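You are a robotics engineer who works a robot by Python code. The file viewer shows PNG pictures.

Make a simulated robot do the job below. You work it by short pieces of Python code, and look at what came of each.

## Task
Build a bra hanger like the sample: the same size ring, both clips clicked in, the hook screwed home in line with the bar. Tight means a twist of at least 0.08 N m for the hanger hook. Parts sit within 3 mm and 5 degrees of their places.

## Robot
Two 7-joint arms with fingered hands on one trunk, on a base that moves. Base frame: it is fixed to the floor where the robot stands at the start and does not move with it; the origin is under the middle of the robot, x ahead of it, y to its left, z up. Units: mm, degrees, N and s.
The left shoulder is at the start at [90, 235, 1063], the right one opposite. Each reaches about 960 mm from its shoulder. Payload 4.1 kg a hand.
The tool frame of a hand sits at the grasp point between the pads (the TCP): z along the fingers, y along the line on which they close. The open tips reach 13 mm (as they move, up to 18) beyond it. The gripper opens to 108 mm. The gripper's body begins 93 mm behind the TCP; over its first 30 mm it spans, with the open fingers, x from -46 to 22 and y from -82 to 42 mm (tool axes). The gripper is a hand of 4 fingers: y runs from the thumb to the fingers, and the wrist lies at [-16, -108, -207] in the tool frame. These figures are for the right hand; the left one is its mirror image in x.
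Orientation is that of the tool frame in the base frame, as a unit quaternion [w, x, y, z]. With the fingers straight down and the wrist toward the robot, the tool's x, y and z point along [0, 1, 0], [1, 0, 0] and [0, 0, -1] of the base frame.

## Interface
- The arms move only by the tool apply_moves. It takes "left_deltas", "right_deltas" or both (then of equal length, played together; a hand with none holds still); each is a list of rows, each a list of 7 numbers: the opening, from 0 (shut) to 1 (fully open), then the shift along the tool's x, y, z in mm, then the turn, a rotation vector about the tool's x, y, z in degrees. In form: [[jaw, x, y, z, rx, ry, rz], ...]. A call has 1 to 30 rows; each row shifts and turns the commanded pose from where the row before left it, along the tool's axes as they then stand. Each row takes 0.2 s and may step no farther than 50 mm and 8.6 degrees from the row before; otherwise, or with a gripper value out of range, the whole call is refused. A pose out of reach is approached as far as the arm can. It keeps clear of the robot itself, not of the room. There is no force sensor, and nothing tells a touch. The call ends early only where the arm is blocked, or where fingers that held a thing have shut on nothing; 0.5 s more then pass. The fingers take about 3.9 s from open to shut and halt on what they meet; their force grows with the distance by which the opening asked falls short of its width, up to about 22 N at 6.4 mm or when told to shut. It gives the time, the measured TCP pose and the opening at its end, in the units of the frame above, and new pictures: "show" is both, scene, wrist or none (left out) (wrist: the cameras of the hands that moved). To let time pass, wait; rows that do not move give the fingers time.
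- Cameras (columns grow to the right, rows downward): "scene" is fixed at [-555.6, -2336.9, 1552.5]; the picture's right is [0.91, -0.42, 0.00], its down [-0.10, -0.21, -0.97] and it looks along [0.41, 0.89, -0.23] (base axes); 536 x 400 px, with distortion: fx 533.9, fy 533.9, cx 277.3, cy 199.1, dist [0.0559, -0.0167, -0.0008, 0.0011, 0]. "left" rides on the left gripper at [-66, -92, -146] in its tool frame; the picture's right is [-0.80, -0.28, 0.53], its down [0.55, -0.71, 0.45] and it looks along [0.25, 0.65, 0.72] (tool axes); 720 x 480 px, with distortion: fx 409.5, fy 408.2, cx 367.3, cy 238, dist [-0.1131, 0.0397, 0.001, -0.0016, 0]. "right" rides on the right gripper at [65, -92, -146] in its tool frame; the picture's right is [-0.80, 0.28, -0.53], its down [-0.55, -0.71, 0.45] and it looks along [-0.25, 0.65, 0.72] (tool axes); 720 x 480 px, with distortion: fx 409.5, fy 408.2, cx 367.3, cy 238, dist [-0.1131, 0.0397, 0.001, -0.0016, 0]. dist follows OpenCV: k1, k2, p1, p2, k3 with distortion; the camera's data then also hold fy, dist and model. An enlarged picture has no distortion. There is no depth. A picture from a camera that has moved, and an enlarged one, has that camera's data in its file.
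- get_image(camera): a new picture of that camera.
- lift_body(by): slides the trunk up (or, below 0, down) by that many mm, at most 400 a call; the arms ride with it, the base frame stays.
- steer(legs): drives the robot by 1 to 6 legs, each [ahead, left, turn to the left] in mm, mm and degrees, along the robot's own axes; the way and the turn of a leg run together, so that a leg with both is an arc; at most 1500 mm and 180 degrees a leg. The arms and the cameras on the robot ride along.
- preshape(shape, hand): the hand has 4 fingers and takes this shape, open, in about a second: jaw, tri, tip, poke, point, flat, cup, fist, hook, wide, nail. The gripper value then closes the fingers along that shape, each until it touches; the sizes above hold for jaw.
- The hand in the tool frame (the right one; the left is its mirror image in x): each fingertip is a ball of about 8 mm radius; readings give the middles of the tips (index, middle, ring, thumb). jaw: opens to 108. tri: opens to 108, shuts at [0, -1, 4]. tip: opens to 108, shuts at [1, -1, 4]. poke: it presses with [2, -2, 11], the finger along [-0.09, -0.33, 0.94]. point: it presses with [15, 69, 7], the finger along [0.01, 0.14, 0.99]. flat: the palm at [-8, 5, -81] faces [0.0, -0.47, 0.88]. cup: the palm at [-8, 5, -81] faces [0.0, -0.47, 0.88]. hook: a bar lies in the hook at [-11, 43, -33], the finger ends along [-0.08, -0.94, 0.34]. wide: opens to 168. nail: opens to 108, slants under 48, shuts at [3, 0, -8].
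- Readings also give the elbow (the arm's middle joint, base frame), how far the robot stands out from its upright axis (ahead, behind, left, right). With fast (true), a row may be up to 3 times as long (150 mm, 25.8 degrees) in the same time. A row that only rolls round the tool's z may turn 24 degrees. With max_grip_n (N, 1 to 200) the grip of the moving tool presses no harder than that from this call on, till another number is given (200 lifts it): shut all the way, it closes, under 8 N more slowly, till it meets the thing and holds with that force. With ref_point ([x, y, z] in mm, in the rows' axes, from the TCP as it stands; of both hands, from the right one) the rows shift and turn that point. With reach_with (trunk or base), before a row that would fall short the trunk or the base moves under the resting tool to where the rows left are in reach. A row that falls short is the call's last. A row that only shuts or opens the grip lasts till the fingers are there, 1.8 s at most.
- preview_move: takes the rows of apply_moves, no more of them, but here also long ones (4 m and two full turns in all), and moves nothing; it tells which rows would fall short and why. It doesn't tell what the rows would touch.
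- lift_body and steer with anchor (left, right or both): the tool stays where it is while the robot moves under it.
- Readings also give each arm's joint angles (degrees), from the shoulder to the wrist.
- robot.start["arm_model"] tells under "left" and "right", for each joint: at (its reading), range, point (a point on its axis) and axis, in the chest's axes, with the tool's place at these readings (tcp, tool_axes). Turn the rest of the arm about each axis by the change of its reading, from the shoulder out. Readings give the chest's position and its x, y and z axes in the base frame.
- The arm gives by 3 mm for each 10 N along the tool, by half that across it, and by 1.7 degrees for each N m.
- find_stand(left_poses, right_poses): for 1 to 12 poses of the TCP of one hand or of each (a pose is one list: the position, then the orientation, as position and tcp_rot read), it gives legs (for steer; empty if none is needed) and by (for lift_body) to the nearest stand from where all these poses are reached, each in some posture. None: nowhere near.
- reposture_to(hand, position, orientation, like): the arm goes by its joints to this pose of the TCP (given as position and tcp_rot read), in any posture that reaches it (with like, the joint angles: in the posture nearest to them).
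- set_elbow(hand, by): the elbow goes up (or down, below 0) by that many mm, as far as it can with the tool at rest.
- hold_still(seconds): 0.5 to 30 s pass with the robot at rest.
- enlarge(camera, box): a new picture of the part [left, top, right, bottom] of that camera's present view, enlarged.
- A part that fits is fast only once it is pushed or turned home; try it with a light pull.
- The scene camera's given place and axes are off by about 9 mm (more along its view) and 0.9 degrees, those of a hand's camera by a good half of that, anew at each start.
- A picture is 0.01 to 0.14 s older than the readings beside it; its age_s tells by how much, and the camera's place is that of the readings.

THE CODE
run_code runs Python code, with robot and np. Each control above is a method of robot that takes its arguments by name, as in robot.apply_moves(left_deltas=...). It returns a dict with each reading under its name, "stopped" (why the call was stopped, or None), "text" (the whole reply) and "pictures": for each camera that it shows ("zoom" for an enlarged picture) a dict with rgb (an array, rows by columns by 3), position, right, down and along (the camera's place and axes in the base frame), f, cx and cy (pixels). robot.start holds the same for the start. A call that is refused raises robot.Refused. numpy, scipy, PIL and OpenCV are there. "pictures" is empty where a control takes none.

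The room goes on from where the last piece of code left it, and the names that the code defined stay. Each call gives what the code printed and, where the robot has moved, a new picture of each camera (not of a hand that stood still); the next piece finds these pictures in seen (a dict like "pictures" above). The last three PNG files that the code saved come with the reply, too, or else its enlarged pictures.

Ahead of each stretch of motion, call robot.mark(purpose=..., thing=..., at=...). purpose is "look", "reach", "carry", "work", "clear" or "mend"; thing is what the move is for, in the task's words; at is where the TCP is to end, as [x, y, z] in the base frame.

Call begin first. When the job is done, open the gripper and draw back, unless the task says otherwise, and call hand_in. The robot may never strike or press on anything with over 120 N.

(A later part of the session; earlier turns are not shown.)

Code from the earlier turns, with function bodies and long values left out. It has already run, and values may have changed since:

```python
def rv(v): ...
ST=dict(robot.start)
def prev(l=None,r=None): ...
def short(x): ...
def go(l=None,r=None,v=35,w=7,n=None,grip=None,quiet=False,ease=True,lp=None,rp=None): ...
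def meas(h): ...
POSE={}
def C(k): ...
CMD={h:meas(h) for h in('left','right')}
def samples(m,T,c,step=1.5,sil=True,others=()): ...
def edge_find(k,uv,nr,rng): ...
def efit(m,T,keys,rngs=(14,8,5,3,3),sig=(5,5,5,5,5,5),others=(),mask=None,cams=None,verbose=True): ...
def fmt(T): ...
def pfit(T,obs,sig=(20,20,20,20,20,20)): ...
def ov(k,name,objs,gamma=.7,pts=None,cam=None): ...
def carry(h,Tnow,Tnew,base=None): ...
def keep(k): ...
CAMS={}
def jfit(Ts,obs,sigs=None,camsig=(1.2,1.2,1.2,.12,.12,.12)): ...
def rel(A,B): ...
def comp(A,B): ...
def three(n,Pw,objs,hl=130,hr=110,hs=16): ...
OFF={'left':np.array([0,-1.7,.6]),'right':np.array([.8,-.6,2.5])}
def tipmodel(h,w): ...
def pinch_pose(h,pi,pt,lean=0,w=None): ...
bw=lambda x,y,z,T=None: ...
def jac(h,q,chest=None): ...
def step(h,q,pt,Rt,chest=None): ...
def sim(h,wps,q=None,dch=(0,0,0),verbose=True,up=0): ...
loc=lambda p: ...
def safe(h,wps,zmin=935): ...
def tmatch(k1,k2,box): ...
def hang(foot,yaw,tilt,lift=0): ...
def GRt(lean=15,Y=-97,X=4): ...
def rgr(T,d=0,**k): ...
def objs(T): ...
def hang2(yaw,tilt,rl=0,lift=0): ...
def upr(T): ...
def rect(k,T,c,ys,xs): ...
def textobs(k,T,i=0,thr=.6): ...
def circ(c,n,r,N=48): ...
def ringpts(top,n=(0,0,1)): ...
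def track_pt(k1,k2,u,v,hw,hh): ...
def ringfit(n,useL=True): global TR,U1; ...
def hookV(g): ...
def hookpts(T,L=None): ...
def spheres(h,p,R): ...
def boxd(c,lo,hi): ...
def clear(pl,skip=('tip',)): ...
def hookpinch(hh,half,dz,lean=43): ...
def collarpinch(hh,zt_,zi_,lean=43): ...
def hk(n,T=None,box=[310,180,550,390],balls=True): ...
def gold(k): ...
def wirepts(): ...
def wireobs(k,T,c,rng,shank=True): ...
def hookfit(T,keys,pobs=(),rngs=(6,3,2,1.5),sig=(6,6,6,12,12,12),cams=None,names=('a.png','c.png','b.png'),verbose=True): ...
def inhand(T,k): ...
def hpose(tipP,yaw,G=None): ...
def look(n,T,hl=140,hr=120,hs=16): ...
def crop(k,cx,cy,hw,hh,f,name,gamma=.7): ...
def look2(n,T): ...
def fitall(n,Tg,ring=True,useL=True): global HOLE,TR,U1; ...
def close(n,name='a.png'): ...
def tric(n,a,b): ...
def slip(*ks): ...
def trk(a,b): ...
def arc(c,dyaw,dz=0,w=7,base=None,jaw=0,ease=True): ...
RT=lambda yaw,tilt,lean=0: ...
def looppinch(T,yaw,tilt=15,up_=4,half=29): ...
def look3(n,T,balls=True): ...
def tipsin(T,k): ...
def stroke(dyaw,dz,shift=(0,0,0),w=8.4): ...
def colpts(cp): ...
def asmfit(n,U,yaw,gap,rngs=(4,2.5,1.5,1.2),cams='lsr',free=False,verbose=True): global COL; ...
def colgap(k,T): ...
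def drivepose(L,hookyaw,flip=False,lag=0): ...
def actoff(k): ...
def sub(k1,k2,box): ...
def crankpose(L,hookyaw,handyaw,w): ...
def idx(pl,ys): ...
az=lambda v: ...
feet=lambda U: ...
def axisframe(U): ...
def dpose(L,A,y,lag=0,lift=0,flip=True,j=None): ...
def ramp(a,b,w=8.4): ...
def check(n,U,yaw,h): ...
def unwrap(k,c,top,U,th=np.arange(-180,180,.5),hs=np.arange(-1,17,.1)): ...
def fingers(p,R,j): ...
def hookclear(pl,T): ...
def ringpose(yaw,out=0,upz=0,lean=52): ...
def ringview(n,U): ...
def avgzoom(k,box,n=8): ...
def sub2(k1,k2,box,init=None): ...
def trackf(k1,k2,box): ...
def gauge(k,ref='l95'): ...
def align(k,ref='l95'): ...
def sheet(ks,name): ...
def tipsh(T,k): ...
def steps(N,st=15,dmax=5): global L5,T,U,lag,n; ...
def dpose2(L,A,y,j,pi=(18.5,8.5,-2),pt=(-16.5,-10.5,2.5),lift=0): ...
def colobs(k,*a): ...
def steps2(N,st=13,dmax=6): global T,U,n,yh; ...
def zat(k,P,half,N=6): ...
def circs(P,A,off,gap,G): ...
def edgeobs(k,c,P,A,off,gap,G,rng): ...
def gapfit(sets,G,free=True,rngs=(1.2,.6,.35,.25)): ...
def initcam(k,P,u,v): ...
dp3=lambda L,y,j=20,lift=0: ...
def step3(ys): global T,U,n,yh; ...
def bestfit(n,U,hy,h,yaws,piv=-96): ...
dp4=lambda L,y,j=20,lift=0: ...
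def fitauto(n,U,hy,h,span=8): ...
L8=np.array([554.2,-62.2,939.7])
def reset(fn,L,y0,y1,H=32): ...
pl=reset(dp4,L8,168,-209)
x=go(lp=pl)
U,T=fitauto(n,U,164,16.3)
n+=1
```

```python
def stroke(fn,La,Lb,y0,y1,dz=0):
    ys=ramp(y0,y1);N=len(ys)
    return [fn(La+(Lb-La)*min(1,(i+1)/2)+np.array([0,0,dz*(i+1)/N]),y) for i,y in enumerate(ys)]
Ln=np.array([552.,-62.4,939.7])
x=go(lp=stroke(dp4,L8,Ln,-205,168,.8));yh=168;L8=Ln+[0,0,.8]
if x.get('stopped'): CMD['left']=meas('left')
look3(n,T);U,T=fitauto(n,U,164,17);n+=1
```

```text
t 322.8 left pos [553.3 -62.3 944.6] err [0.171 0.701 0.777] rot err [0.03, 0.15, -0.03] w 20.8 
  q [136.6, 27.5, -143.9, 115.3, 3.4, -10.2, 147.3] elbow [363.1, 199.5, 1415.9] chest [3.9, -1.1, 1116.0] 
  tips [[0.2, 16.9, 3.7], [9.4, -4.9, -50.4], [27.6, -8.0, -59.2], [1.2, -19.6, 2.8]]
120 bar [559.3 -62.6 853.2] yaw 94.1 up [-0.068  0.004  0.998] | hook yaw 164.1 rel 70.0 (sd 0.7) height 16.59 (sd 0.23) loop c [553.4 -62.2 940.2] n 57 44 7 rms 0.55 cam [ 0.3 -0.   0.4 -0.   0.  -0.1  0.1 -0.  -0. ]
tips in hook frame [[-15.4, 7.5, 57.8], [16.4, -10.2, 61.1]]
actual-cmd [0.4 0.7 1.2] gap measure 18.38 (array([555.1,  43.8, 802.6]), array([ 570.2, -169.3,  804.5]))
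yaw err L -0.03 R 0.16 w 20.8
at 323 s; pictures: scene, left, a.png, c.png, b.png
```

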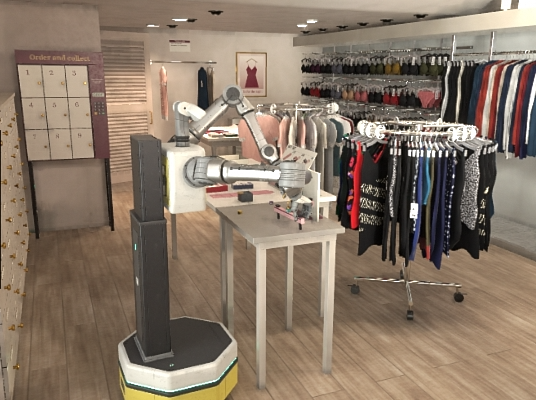

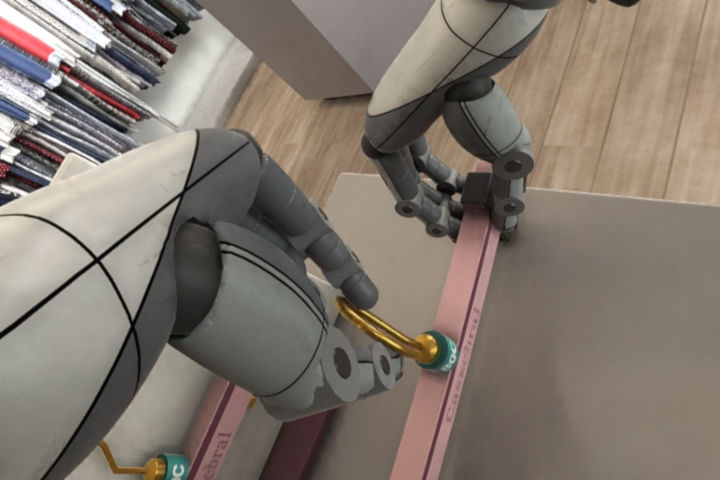

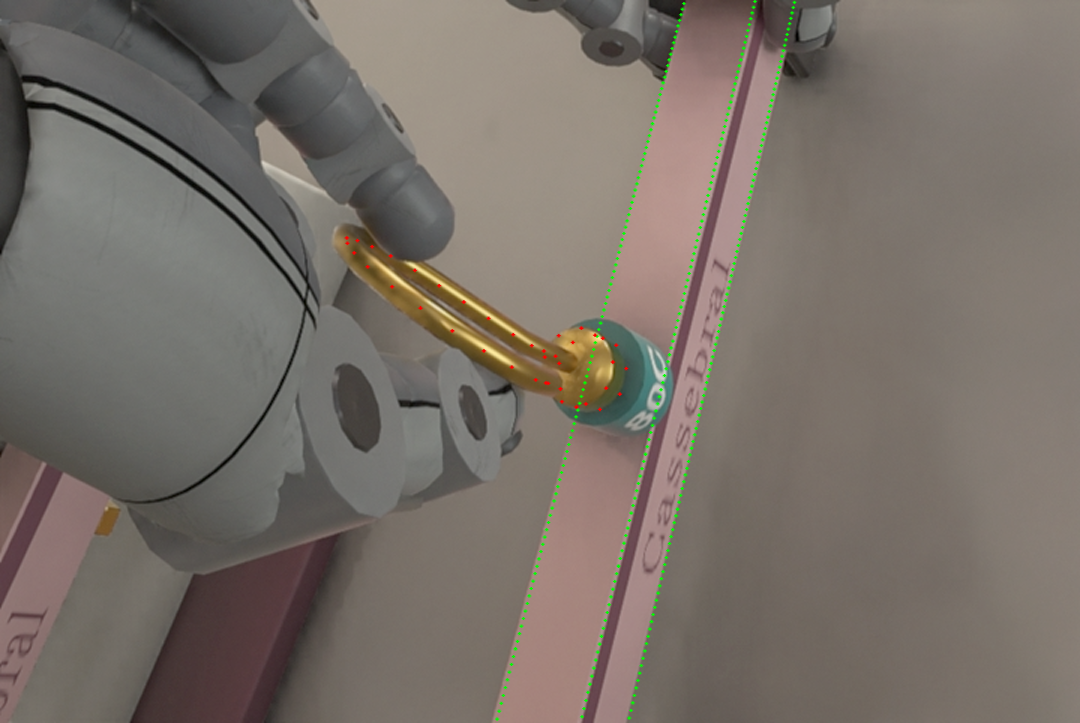

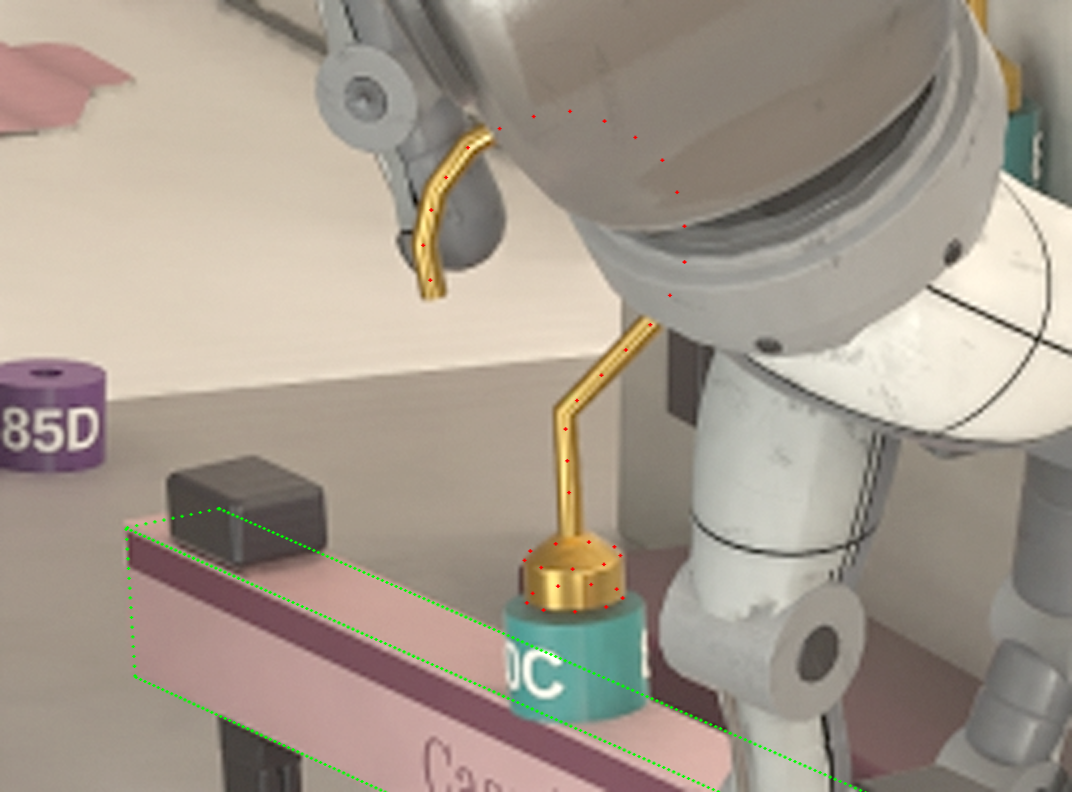

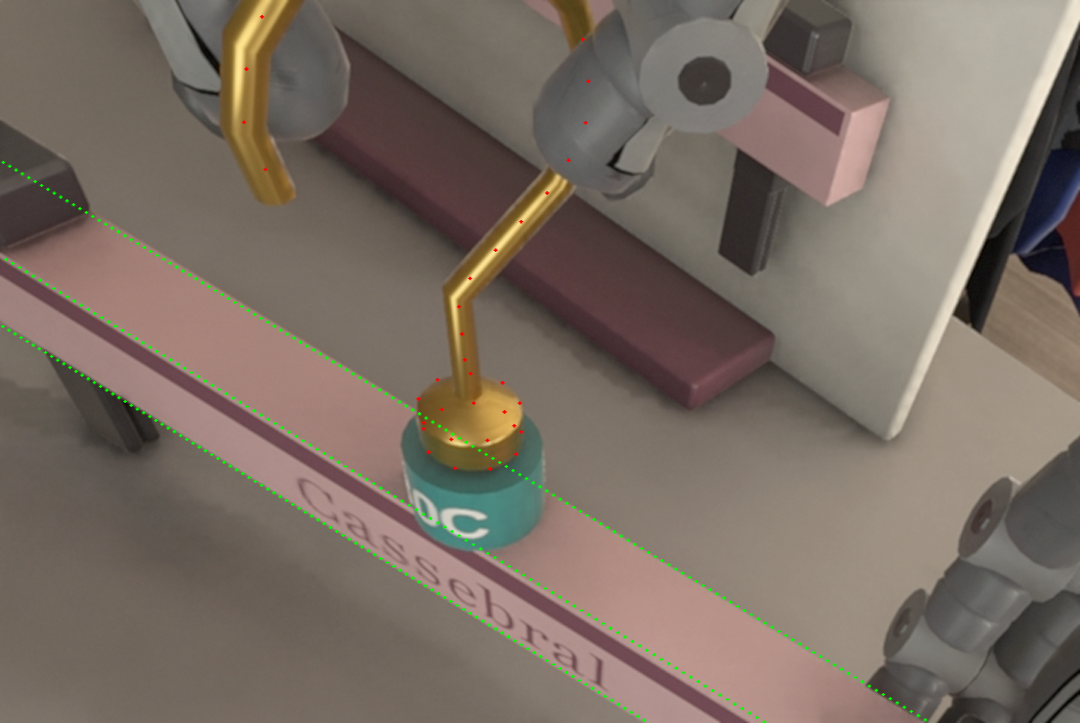

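```python
def tipsH(T,k):
    t=POSE[k]['tips']['left'][[0,3]]+CAMS[k]['position']-C(k)['position'];return (t-T[0])@T[1]
def bad(x): return bool(x.get('stopped')) or 'short' in x['text']
hh=16.8;L8=np.array([552.,-62.4,940.2])
def cycleCCW():
    global U,T,n,L8,hh,yh
    x=go(lp=reset(dp4,L8,168,-209),quiet=True);yh=-205
    if bad(x): CMD['left']=meas('left');return False
    print('q',ST['left_joint angles'])
    look3(n,T);U,T=fitauto(n,U,164,hh);t=tipsH(T,'l%d'%n);n+=1
    if not(t[0,1]>7 and t[1,1]<-8 and np.linalg.norm((bw(0,0,57.8,T)-L8)[:2])<3.5): return False
    Ln=(bw(0,0,57.8,T)+L8)/2
    x=go(lp=stroke(dp4,L8,Ln,-205,168,.8),quiet=True);yh=168;L8=Ln+[0,0,.8];hh+=.8
    if bad(x): CMD['left']=meas('left');return False
    print('q',ST['left_joint angles'])
    look3(n,T);U,T=fitauto(n,U,164,hh);n+=1
    return abs(az(T[1][:,0])-164)<4
print(cycleCCW() and cycleCCW(),hh)
```

```text
q [110.4, 41.6, -102.7, 100.7, -88.5, 34.0, -151.9]
121 bar [557.7 -62.  852.8] yaw 95.0 up [-0.08   0.003  0.997] | hook yaw 163.8 rel 68.8 (sd 0.7) height 16.77 (sd 0.23) loop c [550.7 -61.7 939.9] n 58 44 7 rms 0.65 cam [ 1.1 -0.3  0.6 -0.1  0.  -0.   0.   0.1  0.3]
tips in hook frame [[-18.1, 9.4, 56.6], [8.7, -15.1, 60.0]]
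actual-cmd [2.7 1.4 0.5] gap measure 18.34 (array([552.4,  44.3, 802.1]), array([ 571. , -168.5,  804.2]))
yaw err L -0.59 R 0.17 w 22.4
q [136.8, 27.3, -144.3, 115.2, 0.5, -10.4, 150.5]
122 bar [556.9 -61.6 853. ] yaw 95.7 up [-0.06   0.003  0.998] | hook yaw 164.7 rel 69.1 (sd 0.7) height 17.45 (sd 0.24) loop c [551.6 -61.4 940.9] n 49 44 7 rms 0.47 cam [-1.2 -0.3 -0.5  0.  -0.   0.   0.5  0.4 -0.1]
tips in hook frame [[-17.2, 10.0, 55.0], [14.8, -8.1, 58.3]]
actual-cmd [ 0.2 -1.1 -1.2] gap measure 19.22 (array([549.3,  44.5, 802.4]), array([ 570.5, -168. ,  804.2]))
yaw err L -0.04 R 0.16 w 19.1
q [110.3, 41.6, -102.5, 101.1, -89.6, 34.0, -150.6]
123 bar [555.  -61.9 852.9] yaw 96.4 up [-0.084  0.002  0.996] | hook yaw 164.1 rel 67.8 (sd 0.7) height 17.42 (sd 0.23) loop c [547.7 -61.7 940.6] n 57 44 6 rms 0.65 cam [ 0.3 -0.2  0.2 -0.   0.  -0.   0.2  0.1  0.2]
tips in hook frame [[-21.0, 12.1, 55.2], [5.5, -11.3, 58.4]]
actual-cmd [ 1.6 -1.7  0.2] gap measure 19.19 (array([547.3,  44.2, 802.1]), array([ 571.1, -168.1,  804.5]))
yaw err L -0.35 R 0.16 w 19.8
False 17.6
at 355 s; pictures: scene, left, a.png, c.png, b.png
```

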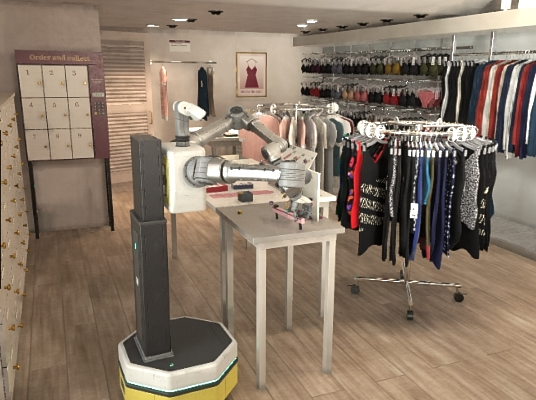

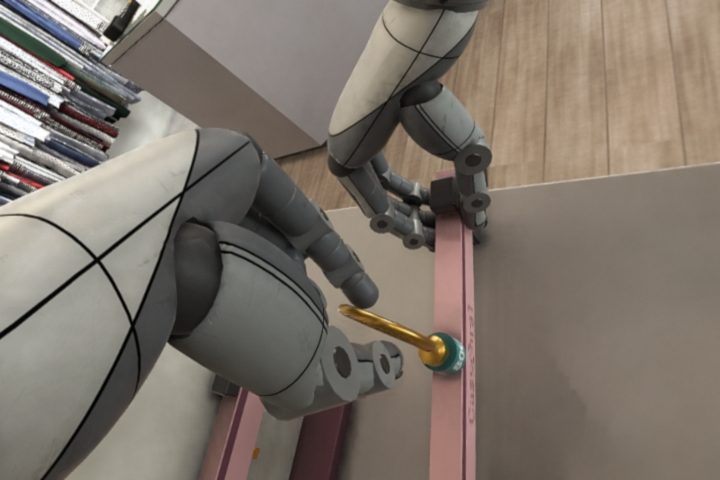

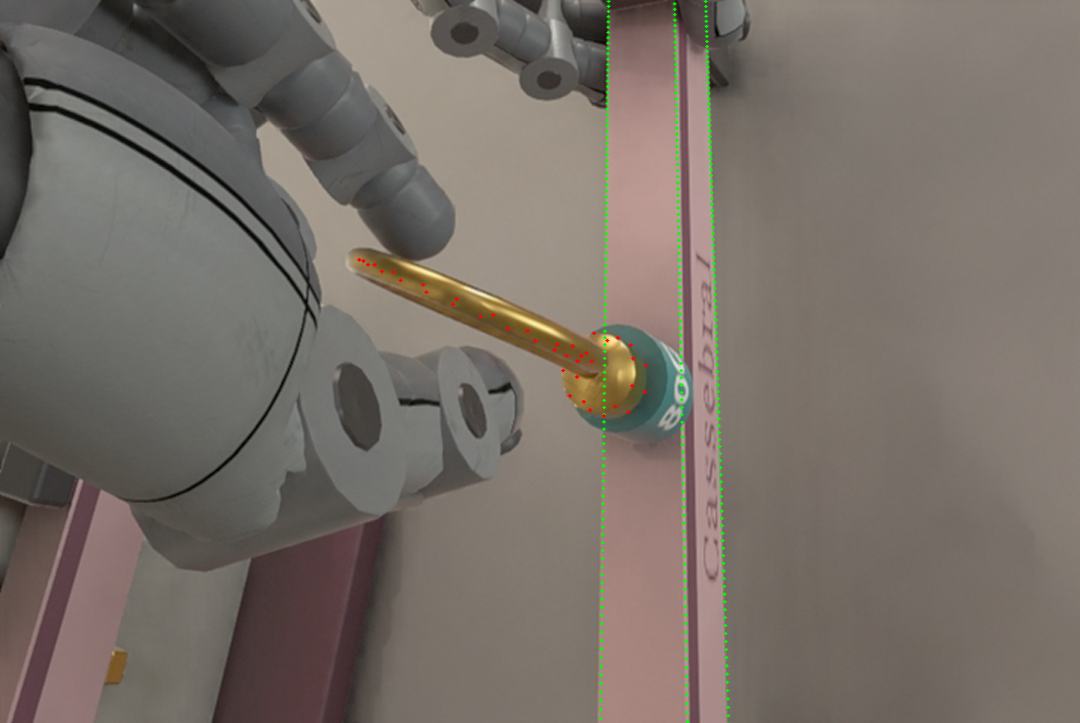

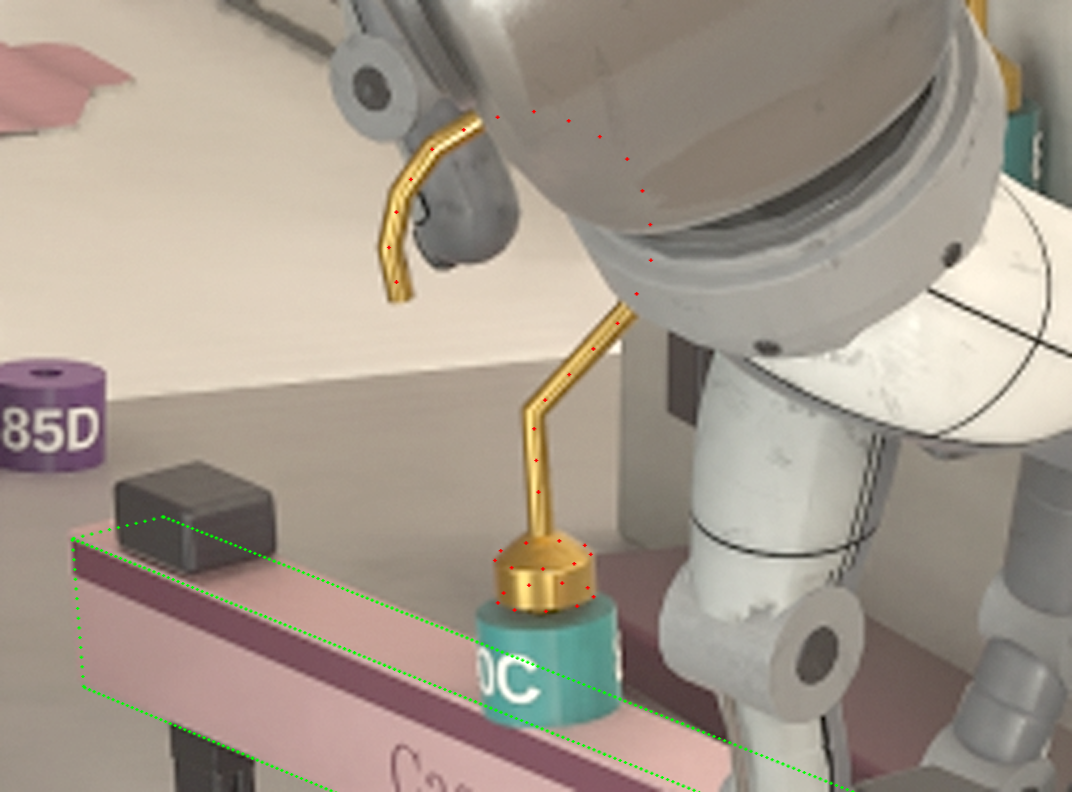

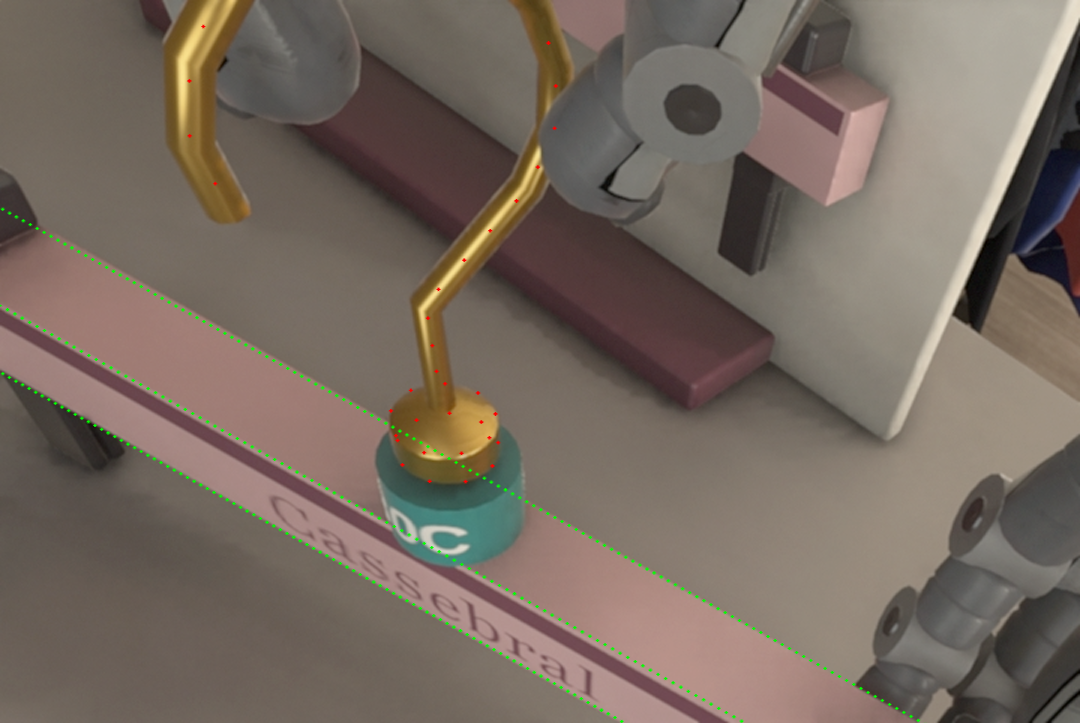

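```python
def stroke2(fn,L,y0,y1,dz=0,w=8.4):
    ys=np.r_[y0,ramp(y0,y1,w)];N=len(ys);d0=CMD['left'][0]-fn(L,y0)[0]
    if np.linalg.norm(d0)<2.5: ys=ys[1:]
    pl=[fn(L+np.array([0,0,dz*(i+1)/N]),y) for i,y in enumerate(ys)]
    pl[0]=(pl[0][0]+.3*d0,)+pl[0][1:];return pl
OFF['left']=np.array([1.3,-0.2,0.]);L8=np.array([547.8,-61.7,940.7])
x=go(lp=stroke2(dp4,L8,-205,168,.8));yh=168;L8=L8+[0,0,.8];hh=18.3
if bad(x): CMD['left']=meas('left')
look3(n,T);U,T=fitauto(n,U,164,hh);n+=1
```

```text
t 365.0 left pos [548.7 -60.3 944.9] err [ 1.071  0.401 -0.423] rot err [-0.34, -0.13, -0.15] w 19.6 
  q [137.3, 27.6, -144.4, 116.1, 0.2, -10.5, 150.6] elbow [360.1, 199.8, 1420.3] chest [4.3, -2.5, 1118.2] 
  tips [[-0.1, 17.3, 4.7], [9.4, -4.9, -50.4], [27.6, -8.0, -59.2], [1.0, -17.7, 2.9]]
124 bar [556.2 -62.7 853.3] yaw 95.9 up [-0.063  0.001  0.998] | hook yaw 163.2 rel 67.3 (sd 0.7) height 18.16 (sd 0.25) loop c [550.6 -62.6 941.9] n 55 44 7 rms 0.59 cam [ 0.1  0.4  0.5 -0.  -0.  -0.1  0.2 -0.3 -0.2]
tips in hook frame [[-12.9, 5.6, 55.9], [17.7, -11.0, 59.4]]
actual-cmd [1.2 0.8 0.1] gap measure 19.93 (array([548.3,  43.5, 802.8]), array([ 570.3, -169. ,  804.4]))
yaw err L -0.15 R 0.33 w 19.6
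at 365 s; pictures: scene, left, a.png, c.png, b.png
```

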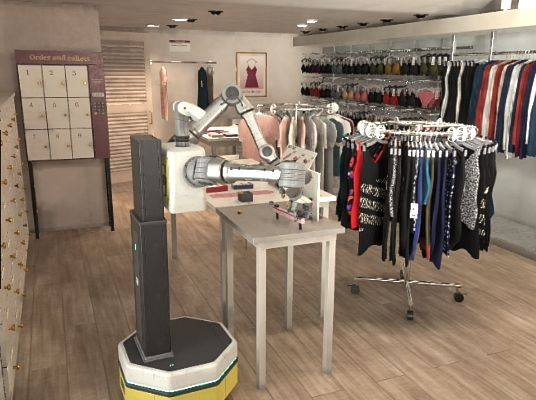

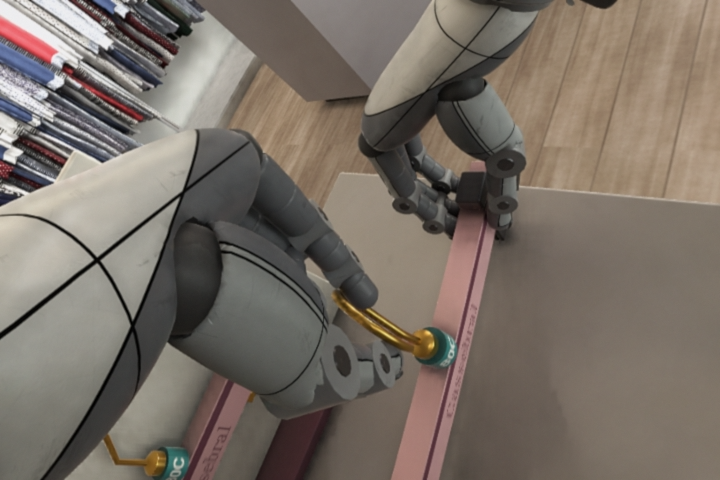

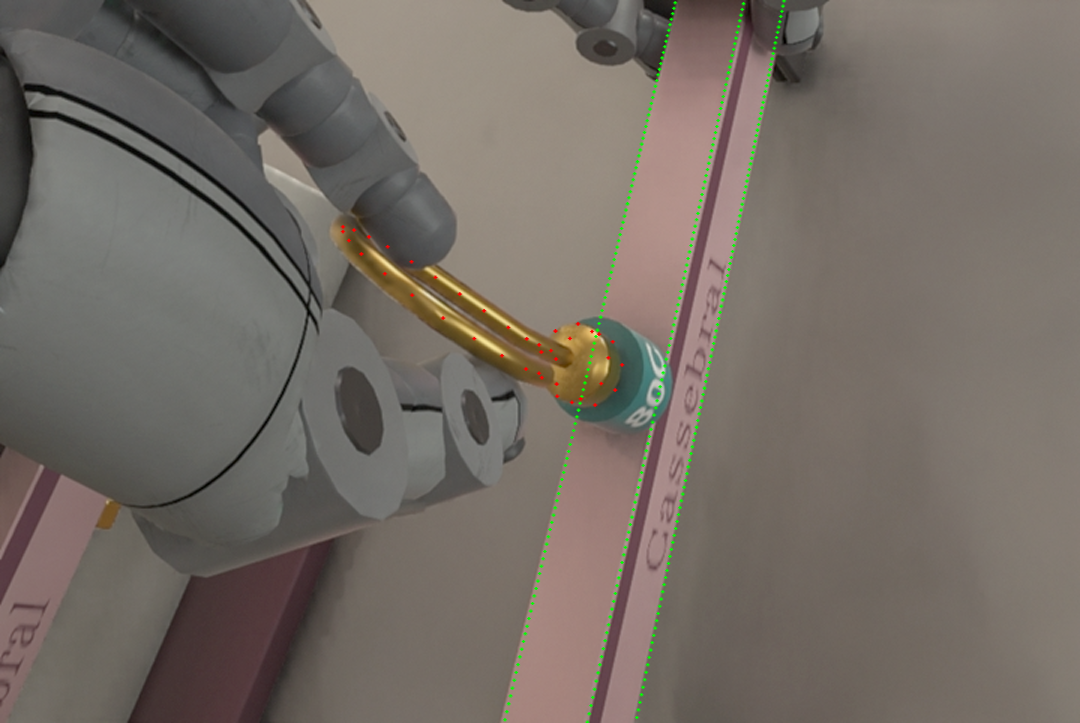

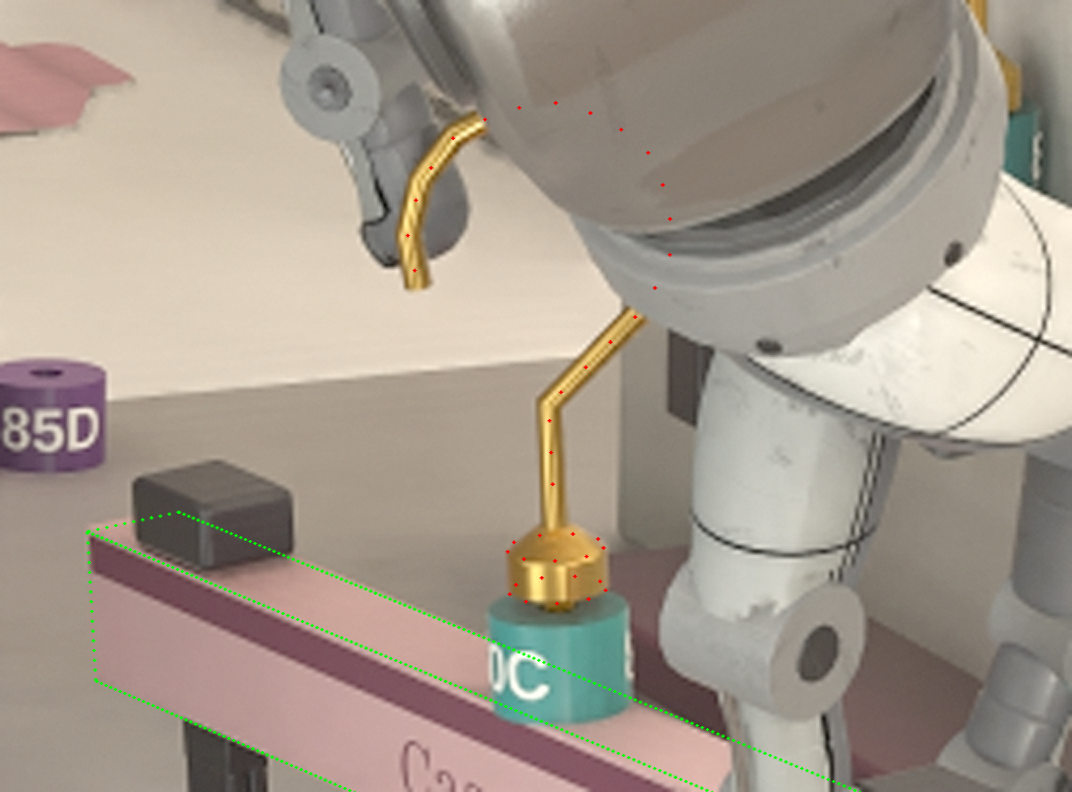

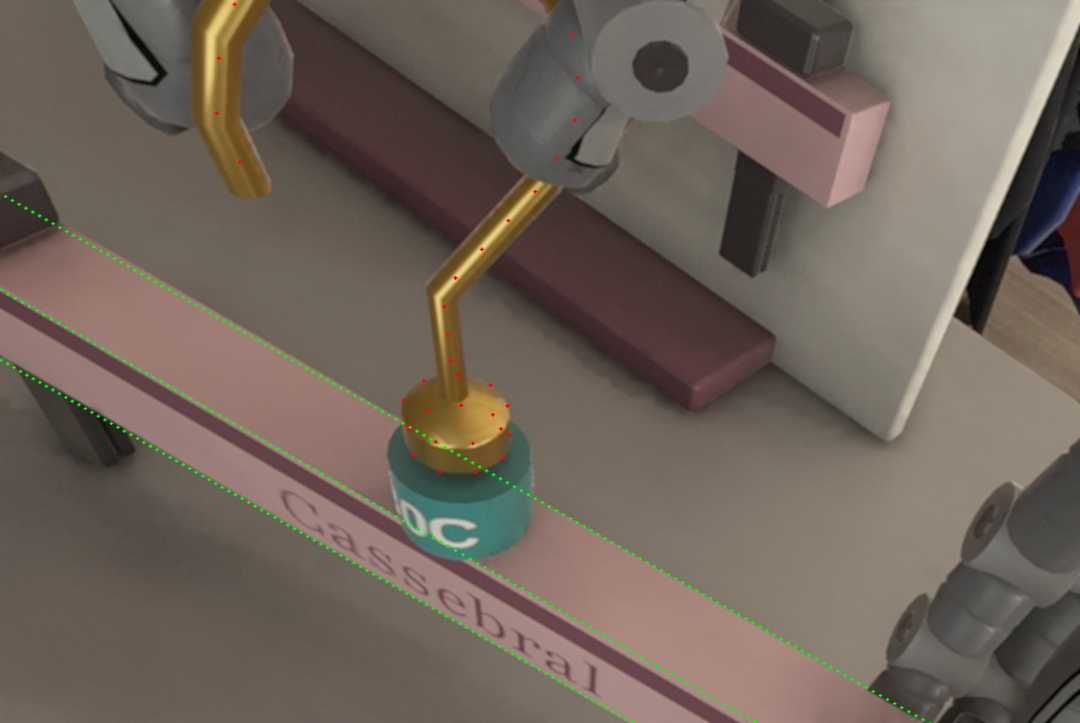

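```python
L8=np.array([548.5,-62.2,941.6]);OFF['left']=np.array([1.3,0.3,0.])
x=go(lp=reset(dp4,L8,168,-209),quiet=True);yh=-205
if bad(x): CMD['left']=meas('left')
look3(n,T);U,T=fitauto(n,U,164,hh);t=tipsH(T,'l%d'%n);n+=1
if not bad(x) and t[0,1]>7 and t[1,1]<-8 and np.linalg.norm((bw(0,0,57.8,T)-L8)[:2])<3.5:
    L8=(bw(0,0,57.8,T)+L8)/2
    x=go(lp=stroke2(dp4,L8,-205,-12,.4));yh=-12;L8=L8+[0,0,.4];hh=18.7
    look3(n,T);U,T=fitauto(n,U,-16,hh);n+=1
```

```text
125 bar [555.5 -62.  853.2] yaw 96.4 up [-0.057  0.001  0.998] | hook yaw 163.3 rel 66.9 (sd 0.6) height 18.22 (sd 0.22) loop c [550.4 -62.  941.9] n 68 44 7 rms 0.48 cam [ 1.5 -0.5  0.3 -0.1  0.  -0.1  0.2  0.   0.2]
tips in hook frame [[-15.0, 11.0, 56.6], [11.8, -12.5, 60.9]]
actual-cmd [ 2.9 -0.   1.6] gap measure 19.94 (array([546.5,  44.1, 802.8]), array([ 570.3, -168.2,  804.3]))
yaw err L -0.35 R 0.23 w 18.7
t 381.1 left pos [548.  -63.  945.6] err [ 1.558  0.19  -0.143] rot err [0.21, 0.2, -0.24] w 20.5 
  q [110.9, 15.7, -107.1, 63.3, -49.5, 99.5, 15.3] elbow [450.3, 153.7, 1257.0] chest [4.5, -1.3, 1120.0] 
  tips [[0.0, 16.5, 3.7], [9.4, -4.9, -50.4], [27.6, -8.0, -59.2], [1.0, -17.7, 2.9]]
126 bar [553.3 -63.7 854.3] yaw 96.5 up [-0.053  0.022  0.998] | hook yaw -8.9 rel -105.4 (sd 1.0) height 17.81 (sd 0.38) loop c [548.6 -61.7 942.6] n 71 41 4 rms 1.15 cam [-0.1  0.3  0.1 -0.   0.  -0.1  0.3 -0.4 -0.2]
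tips in hook frame [[-13.7, 8.3, 56.2], [13.7, -12.1, 59.1]]
actual-cmd [ 1.4  0.5 -0. ] gap measure 20.19 (array([543.9,  41.3, 801.6]), array([ 568. , -170.9,  807.6]))
yaw err L -0.24 R 0.25 w 20.5
at 381 s; pictures: scene, left, a.png, c.png, b.png
```

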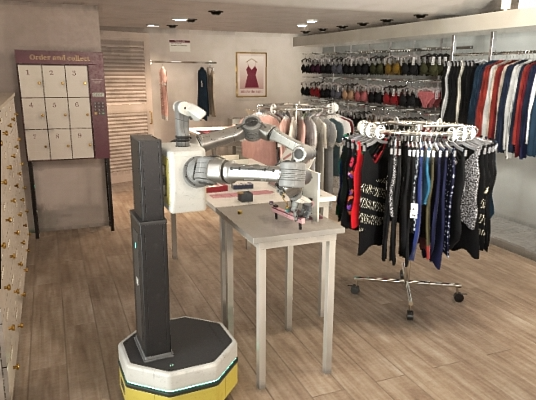

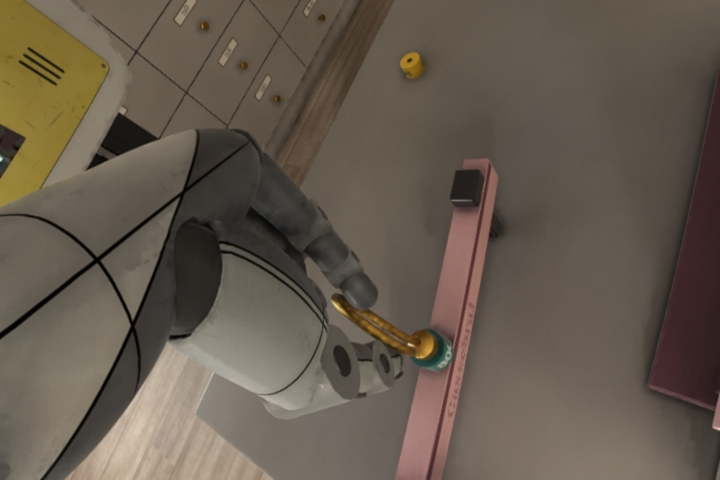

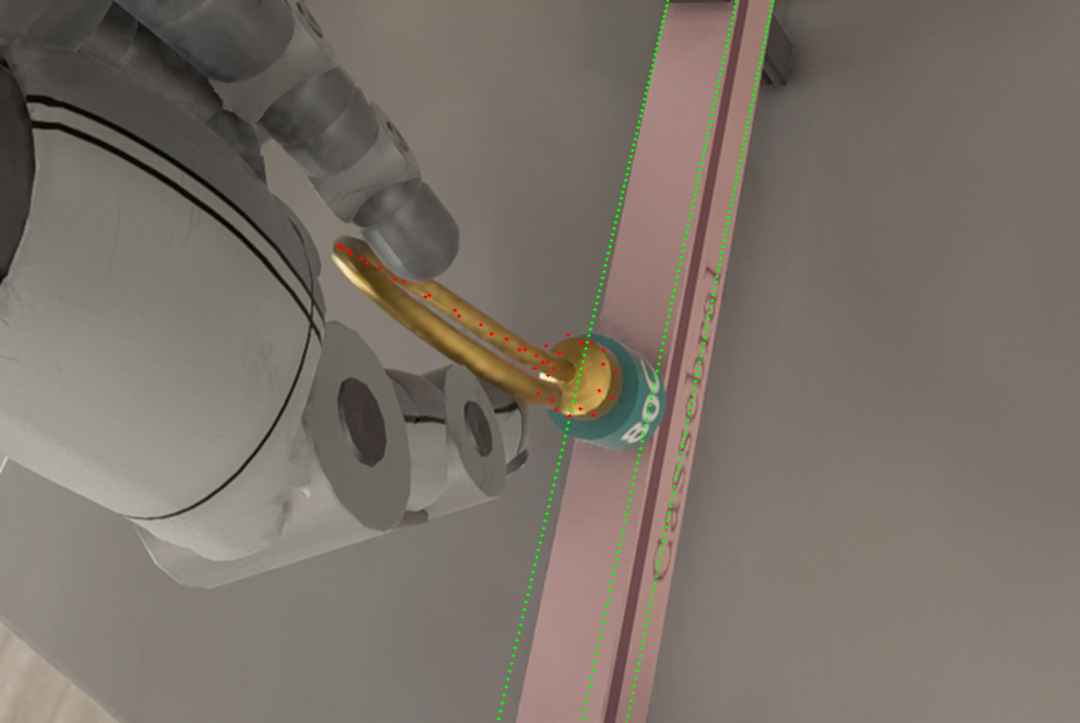

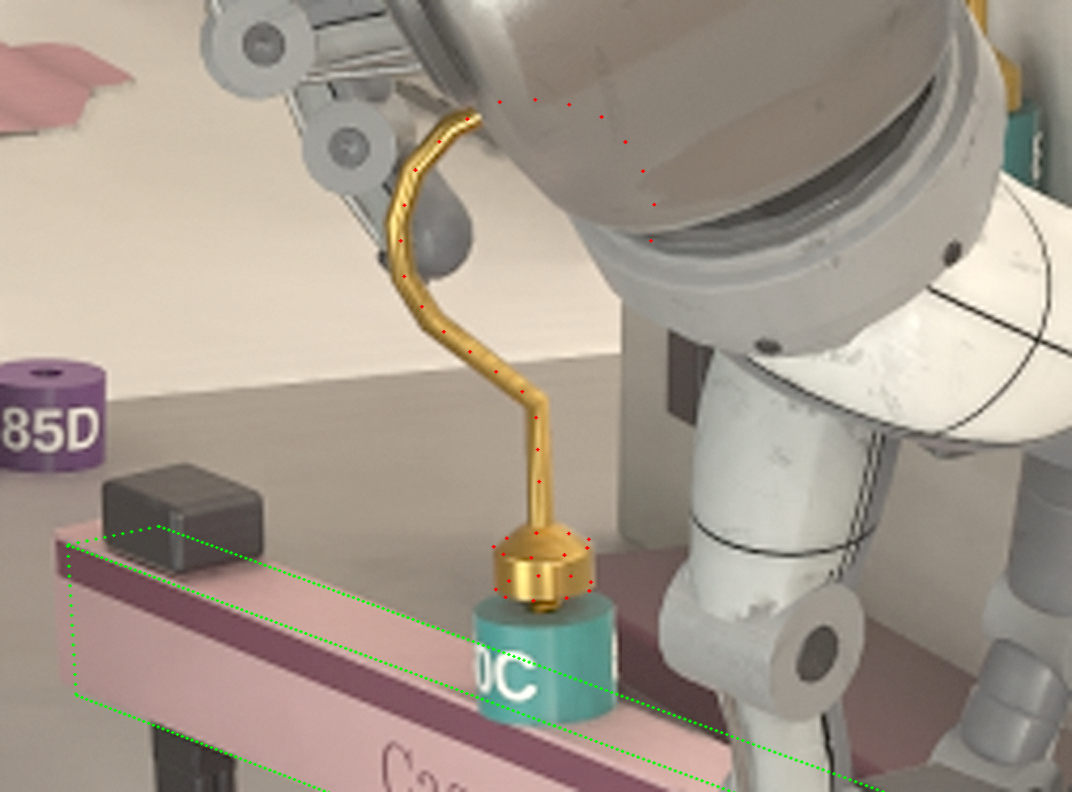

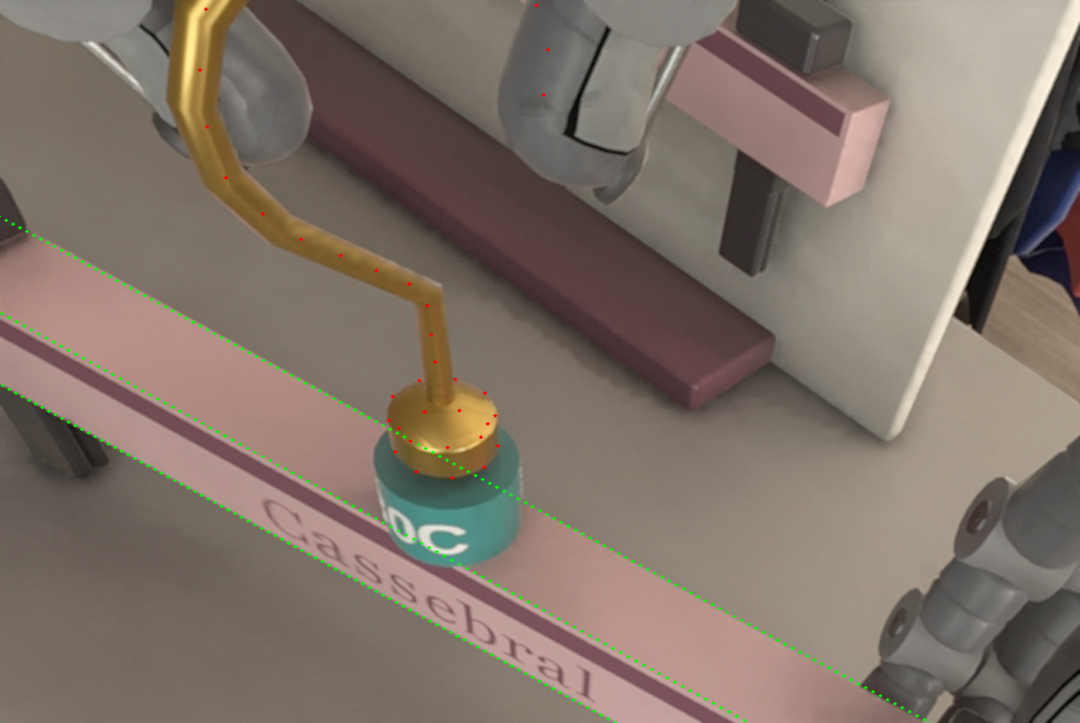

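```python
Ugood=(np.array([554.5,-62,853.2]),rv([1.2,0,0])@U[1])
U,T=asmfit(126,Ugood,-16,18.7,rngs=(2,1.5,1.2));U126,T126=U,T
x=go(lp=stroke2(dp4,L8,-12,15,0,6));yh=15
look3(n,T);U,T=fitauto(n,U,10,hh);n+=1
```

```text
126 bar [554.  -62.4 853.2] yaw 97.9 up [-0.062 -0.01   0.998] | hook yaw -16.3 rel -114.2 (sd 0.8) height 18.95 (sd 0.26) loop c [548.4 -63.3 942.6] n 70 44 4 rms 0.65 cam [-1.5  0.8  2.4  0.1 -0.  -0.1  0.5 -0.2 -0.1]
t 383.0 left pos [548.  -63.  945.8] err [1.041 0.75  0.001] rot err [-0.01, 0.15, -0.18] w 21.0 
  q [108.7, 19.3, -108.0, 63.7, -39.1, 93.2, 36.1] elbow [458.5, 179.6, 1250.6] chest [4.4, -1.2, 1120.2] 
  tips [[0.0, 16.5, 3.7], [9.4, -4.9, -50.4], [27.6, -8.0, -59.2], [0.2, -18.4, 3.3]]
127 bar [554.1 -61.7 853.1] yaw 98.3 up [-0.063 -0.006  0.998] | hook yaw 11.9 rel -86.4 (sd 1.0) height 18.93 (sd 0.26) loop c [548.5 -62.2 942.4] n 56 44 4 rms 0.57 cam [-1.3  0.1  0.5  0.  -0.  -0.   0.7  0.2  0.1]
tips in hook frame [[-15.8, 7.4, 56.8], [14.6, -9.4, 60.0]]
actual-cmd [-0.3  0.9  0.5] gap measure 20.14 (array([541.8,  44.3, 803. ]), array([ 572.6, -167. ,  803.7]))
yaw err L -0.18 R 0.23 w 21.0
at 383 s; pictures: scene, left, a.png, c.png, b.png
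```

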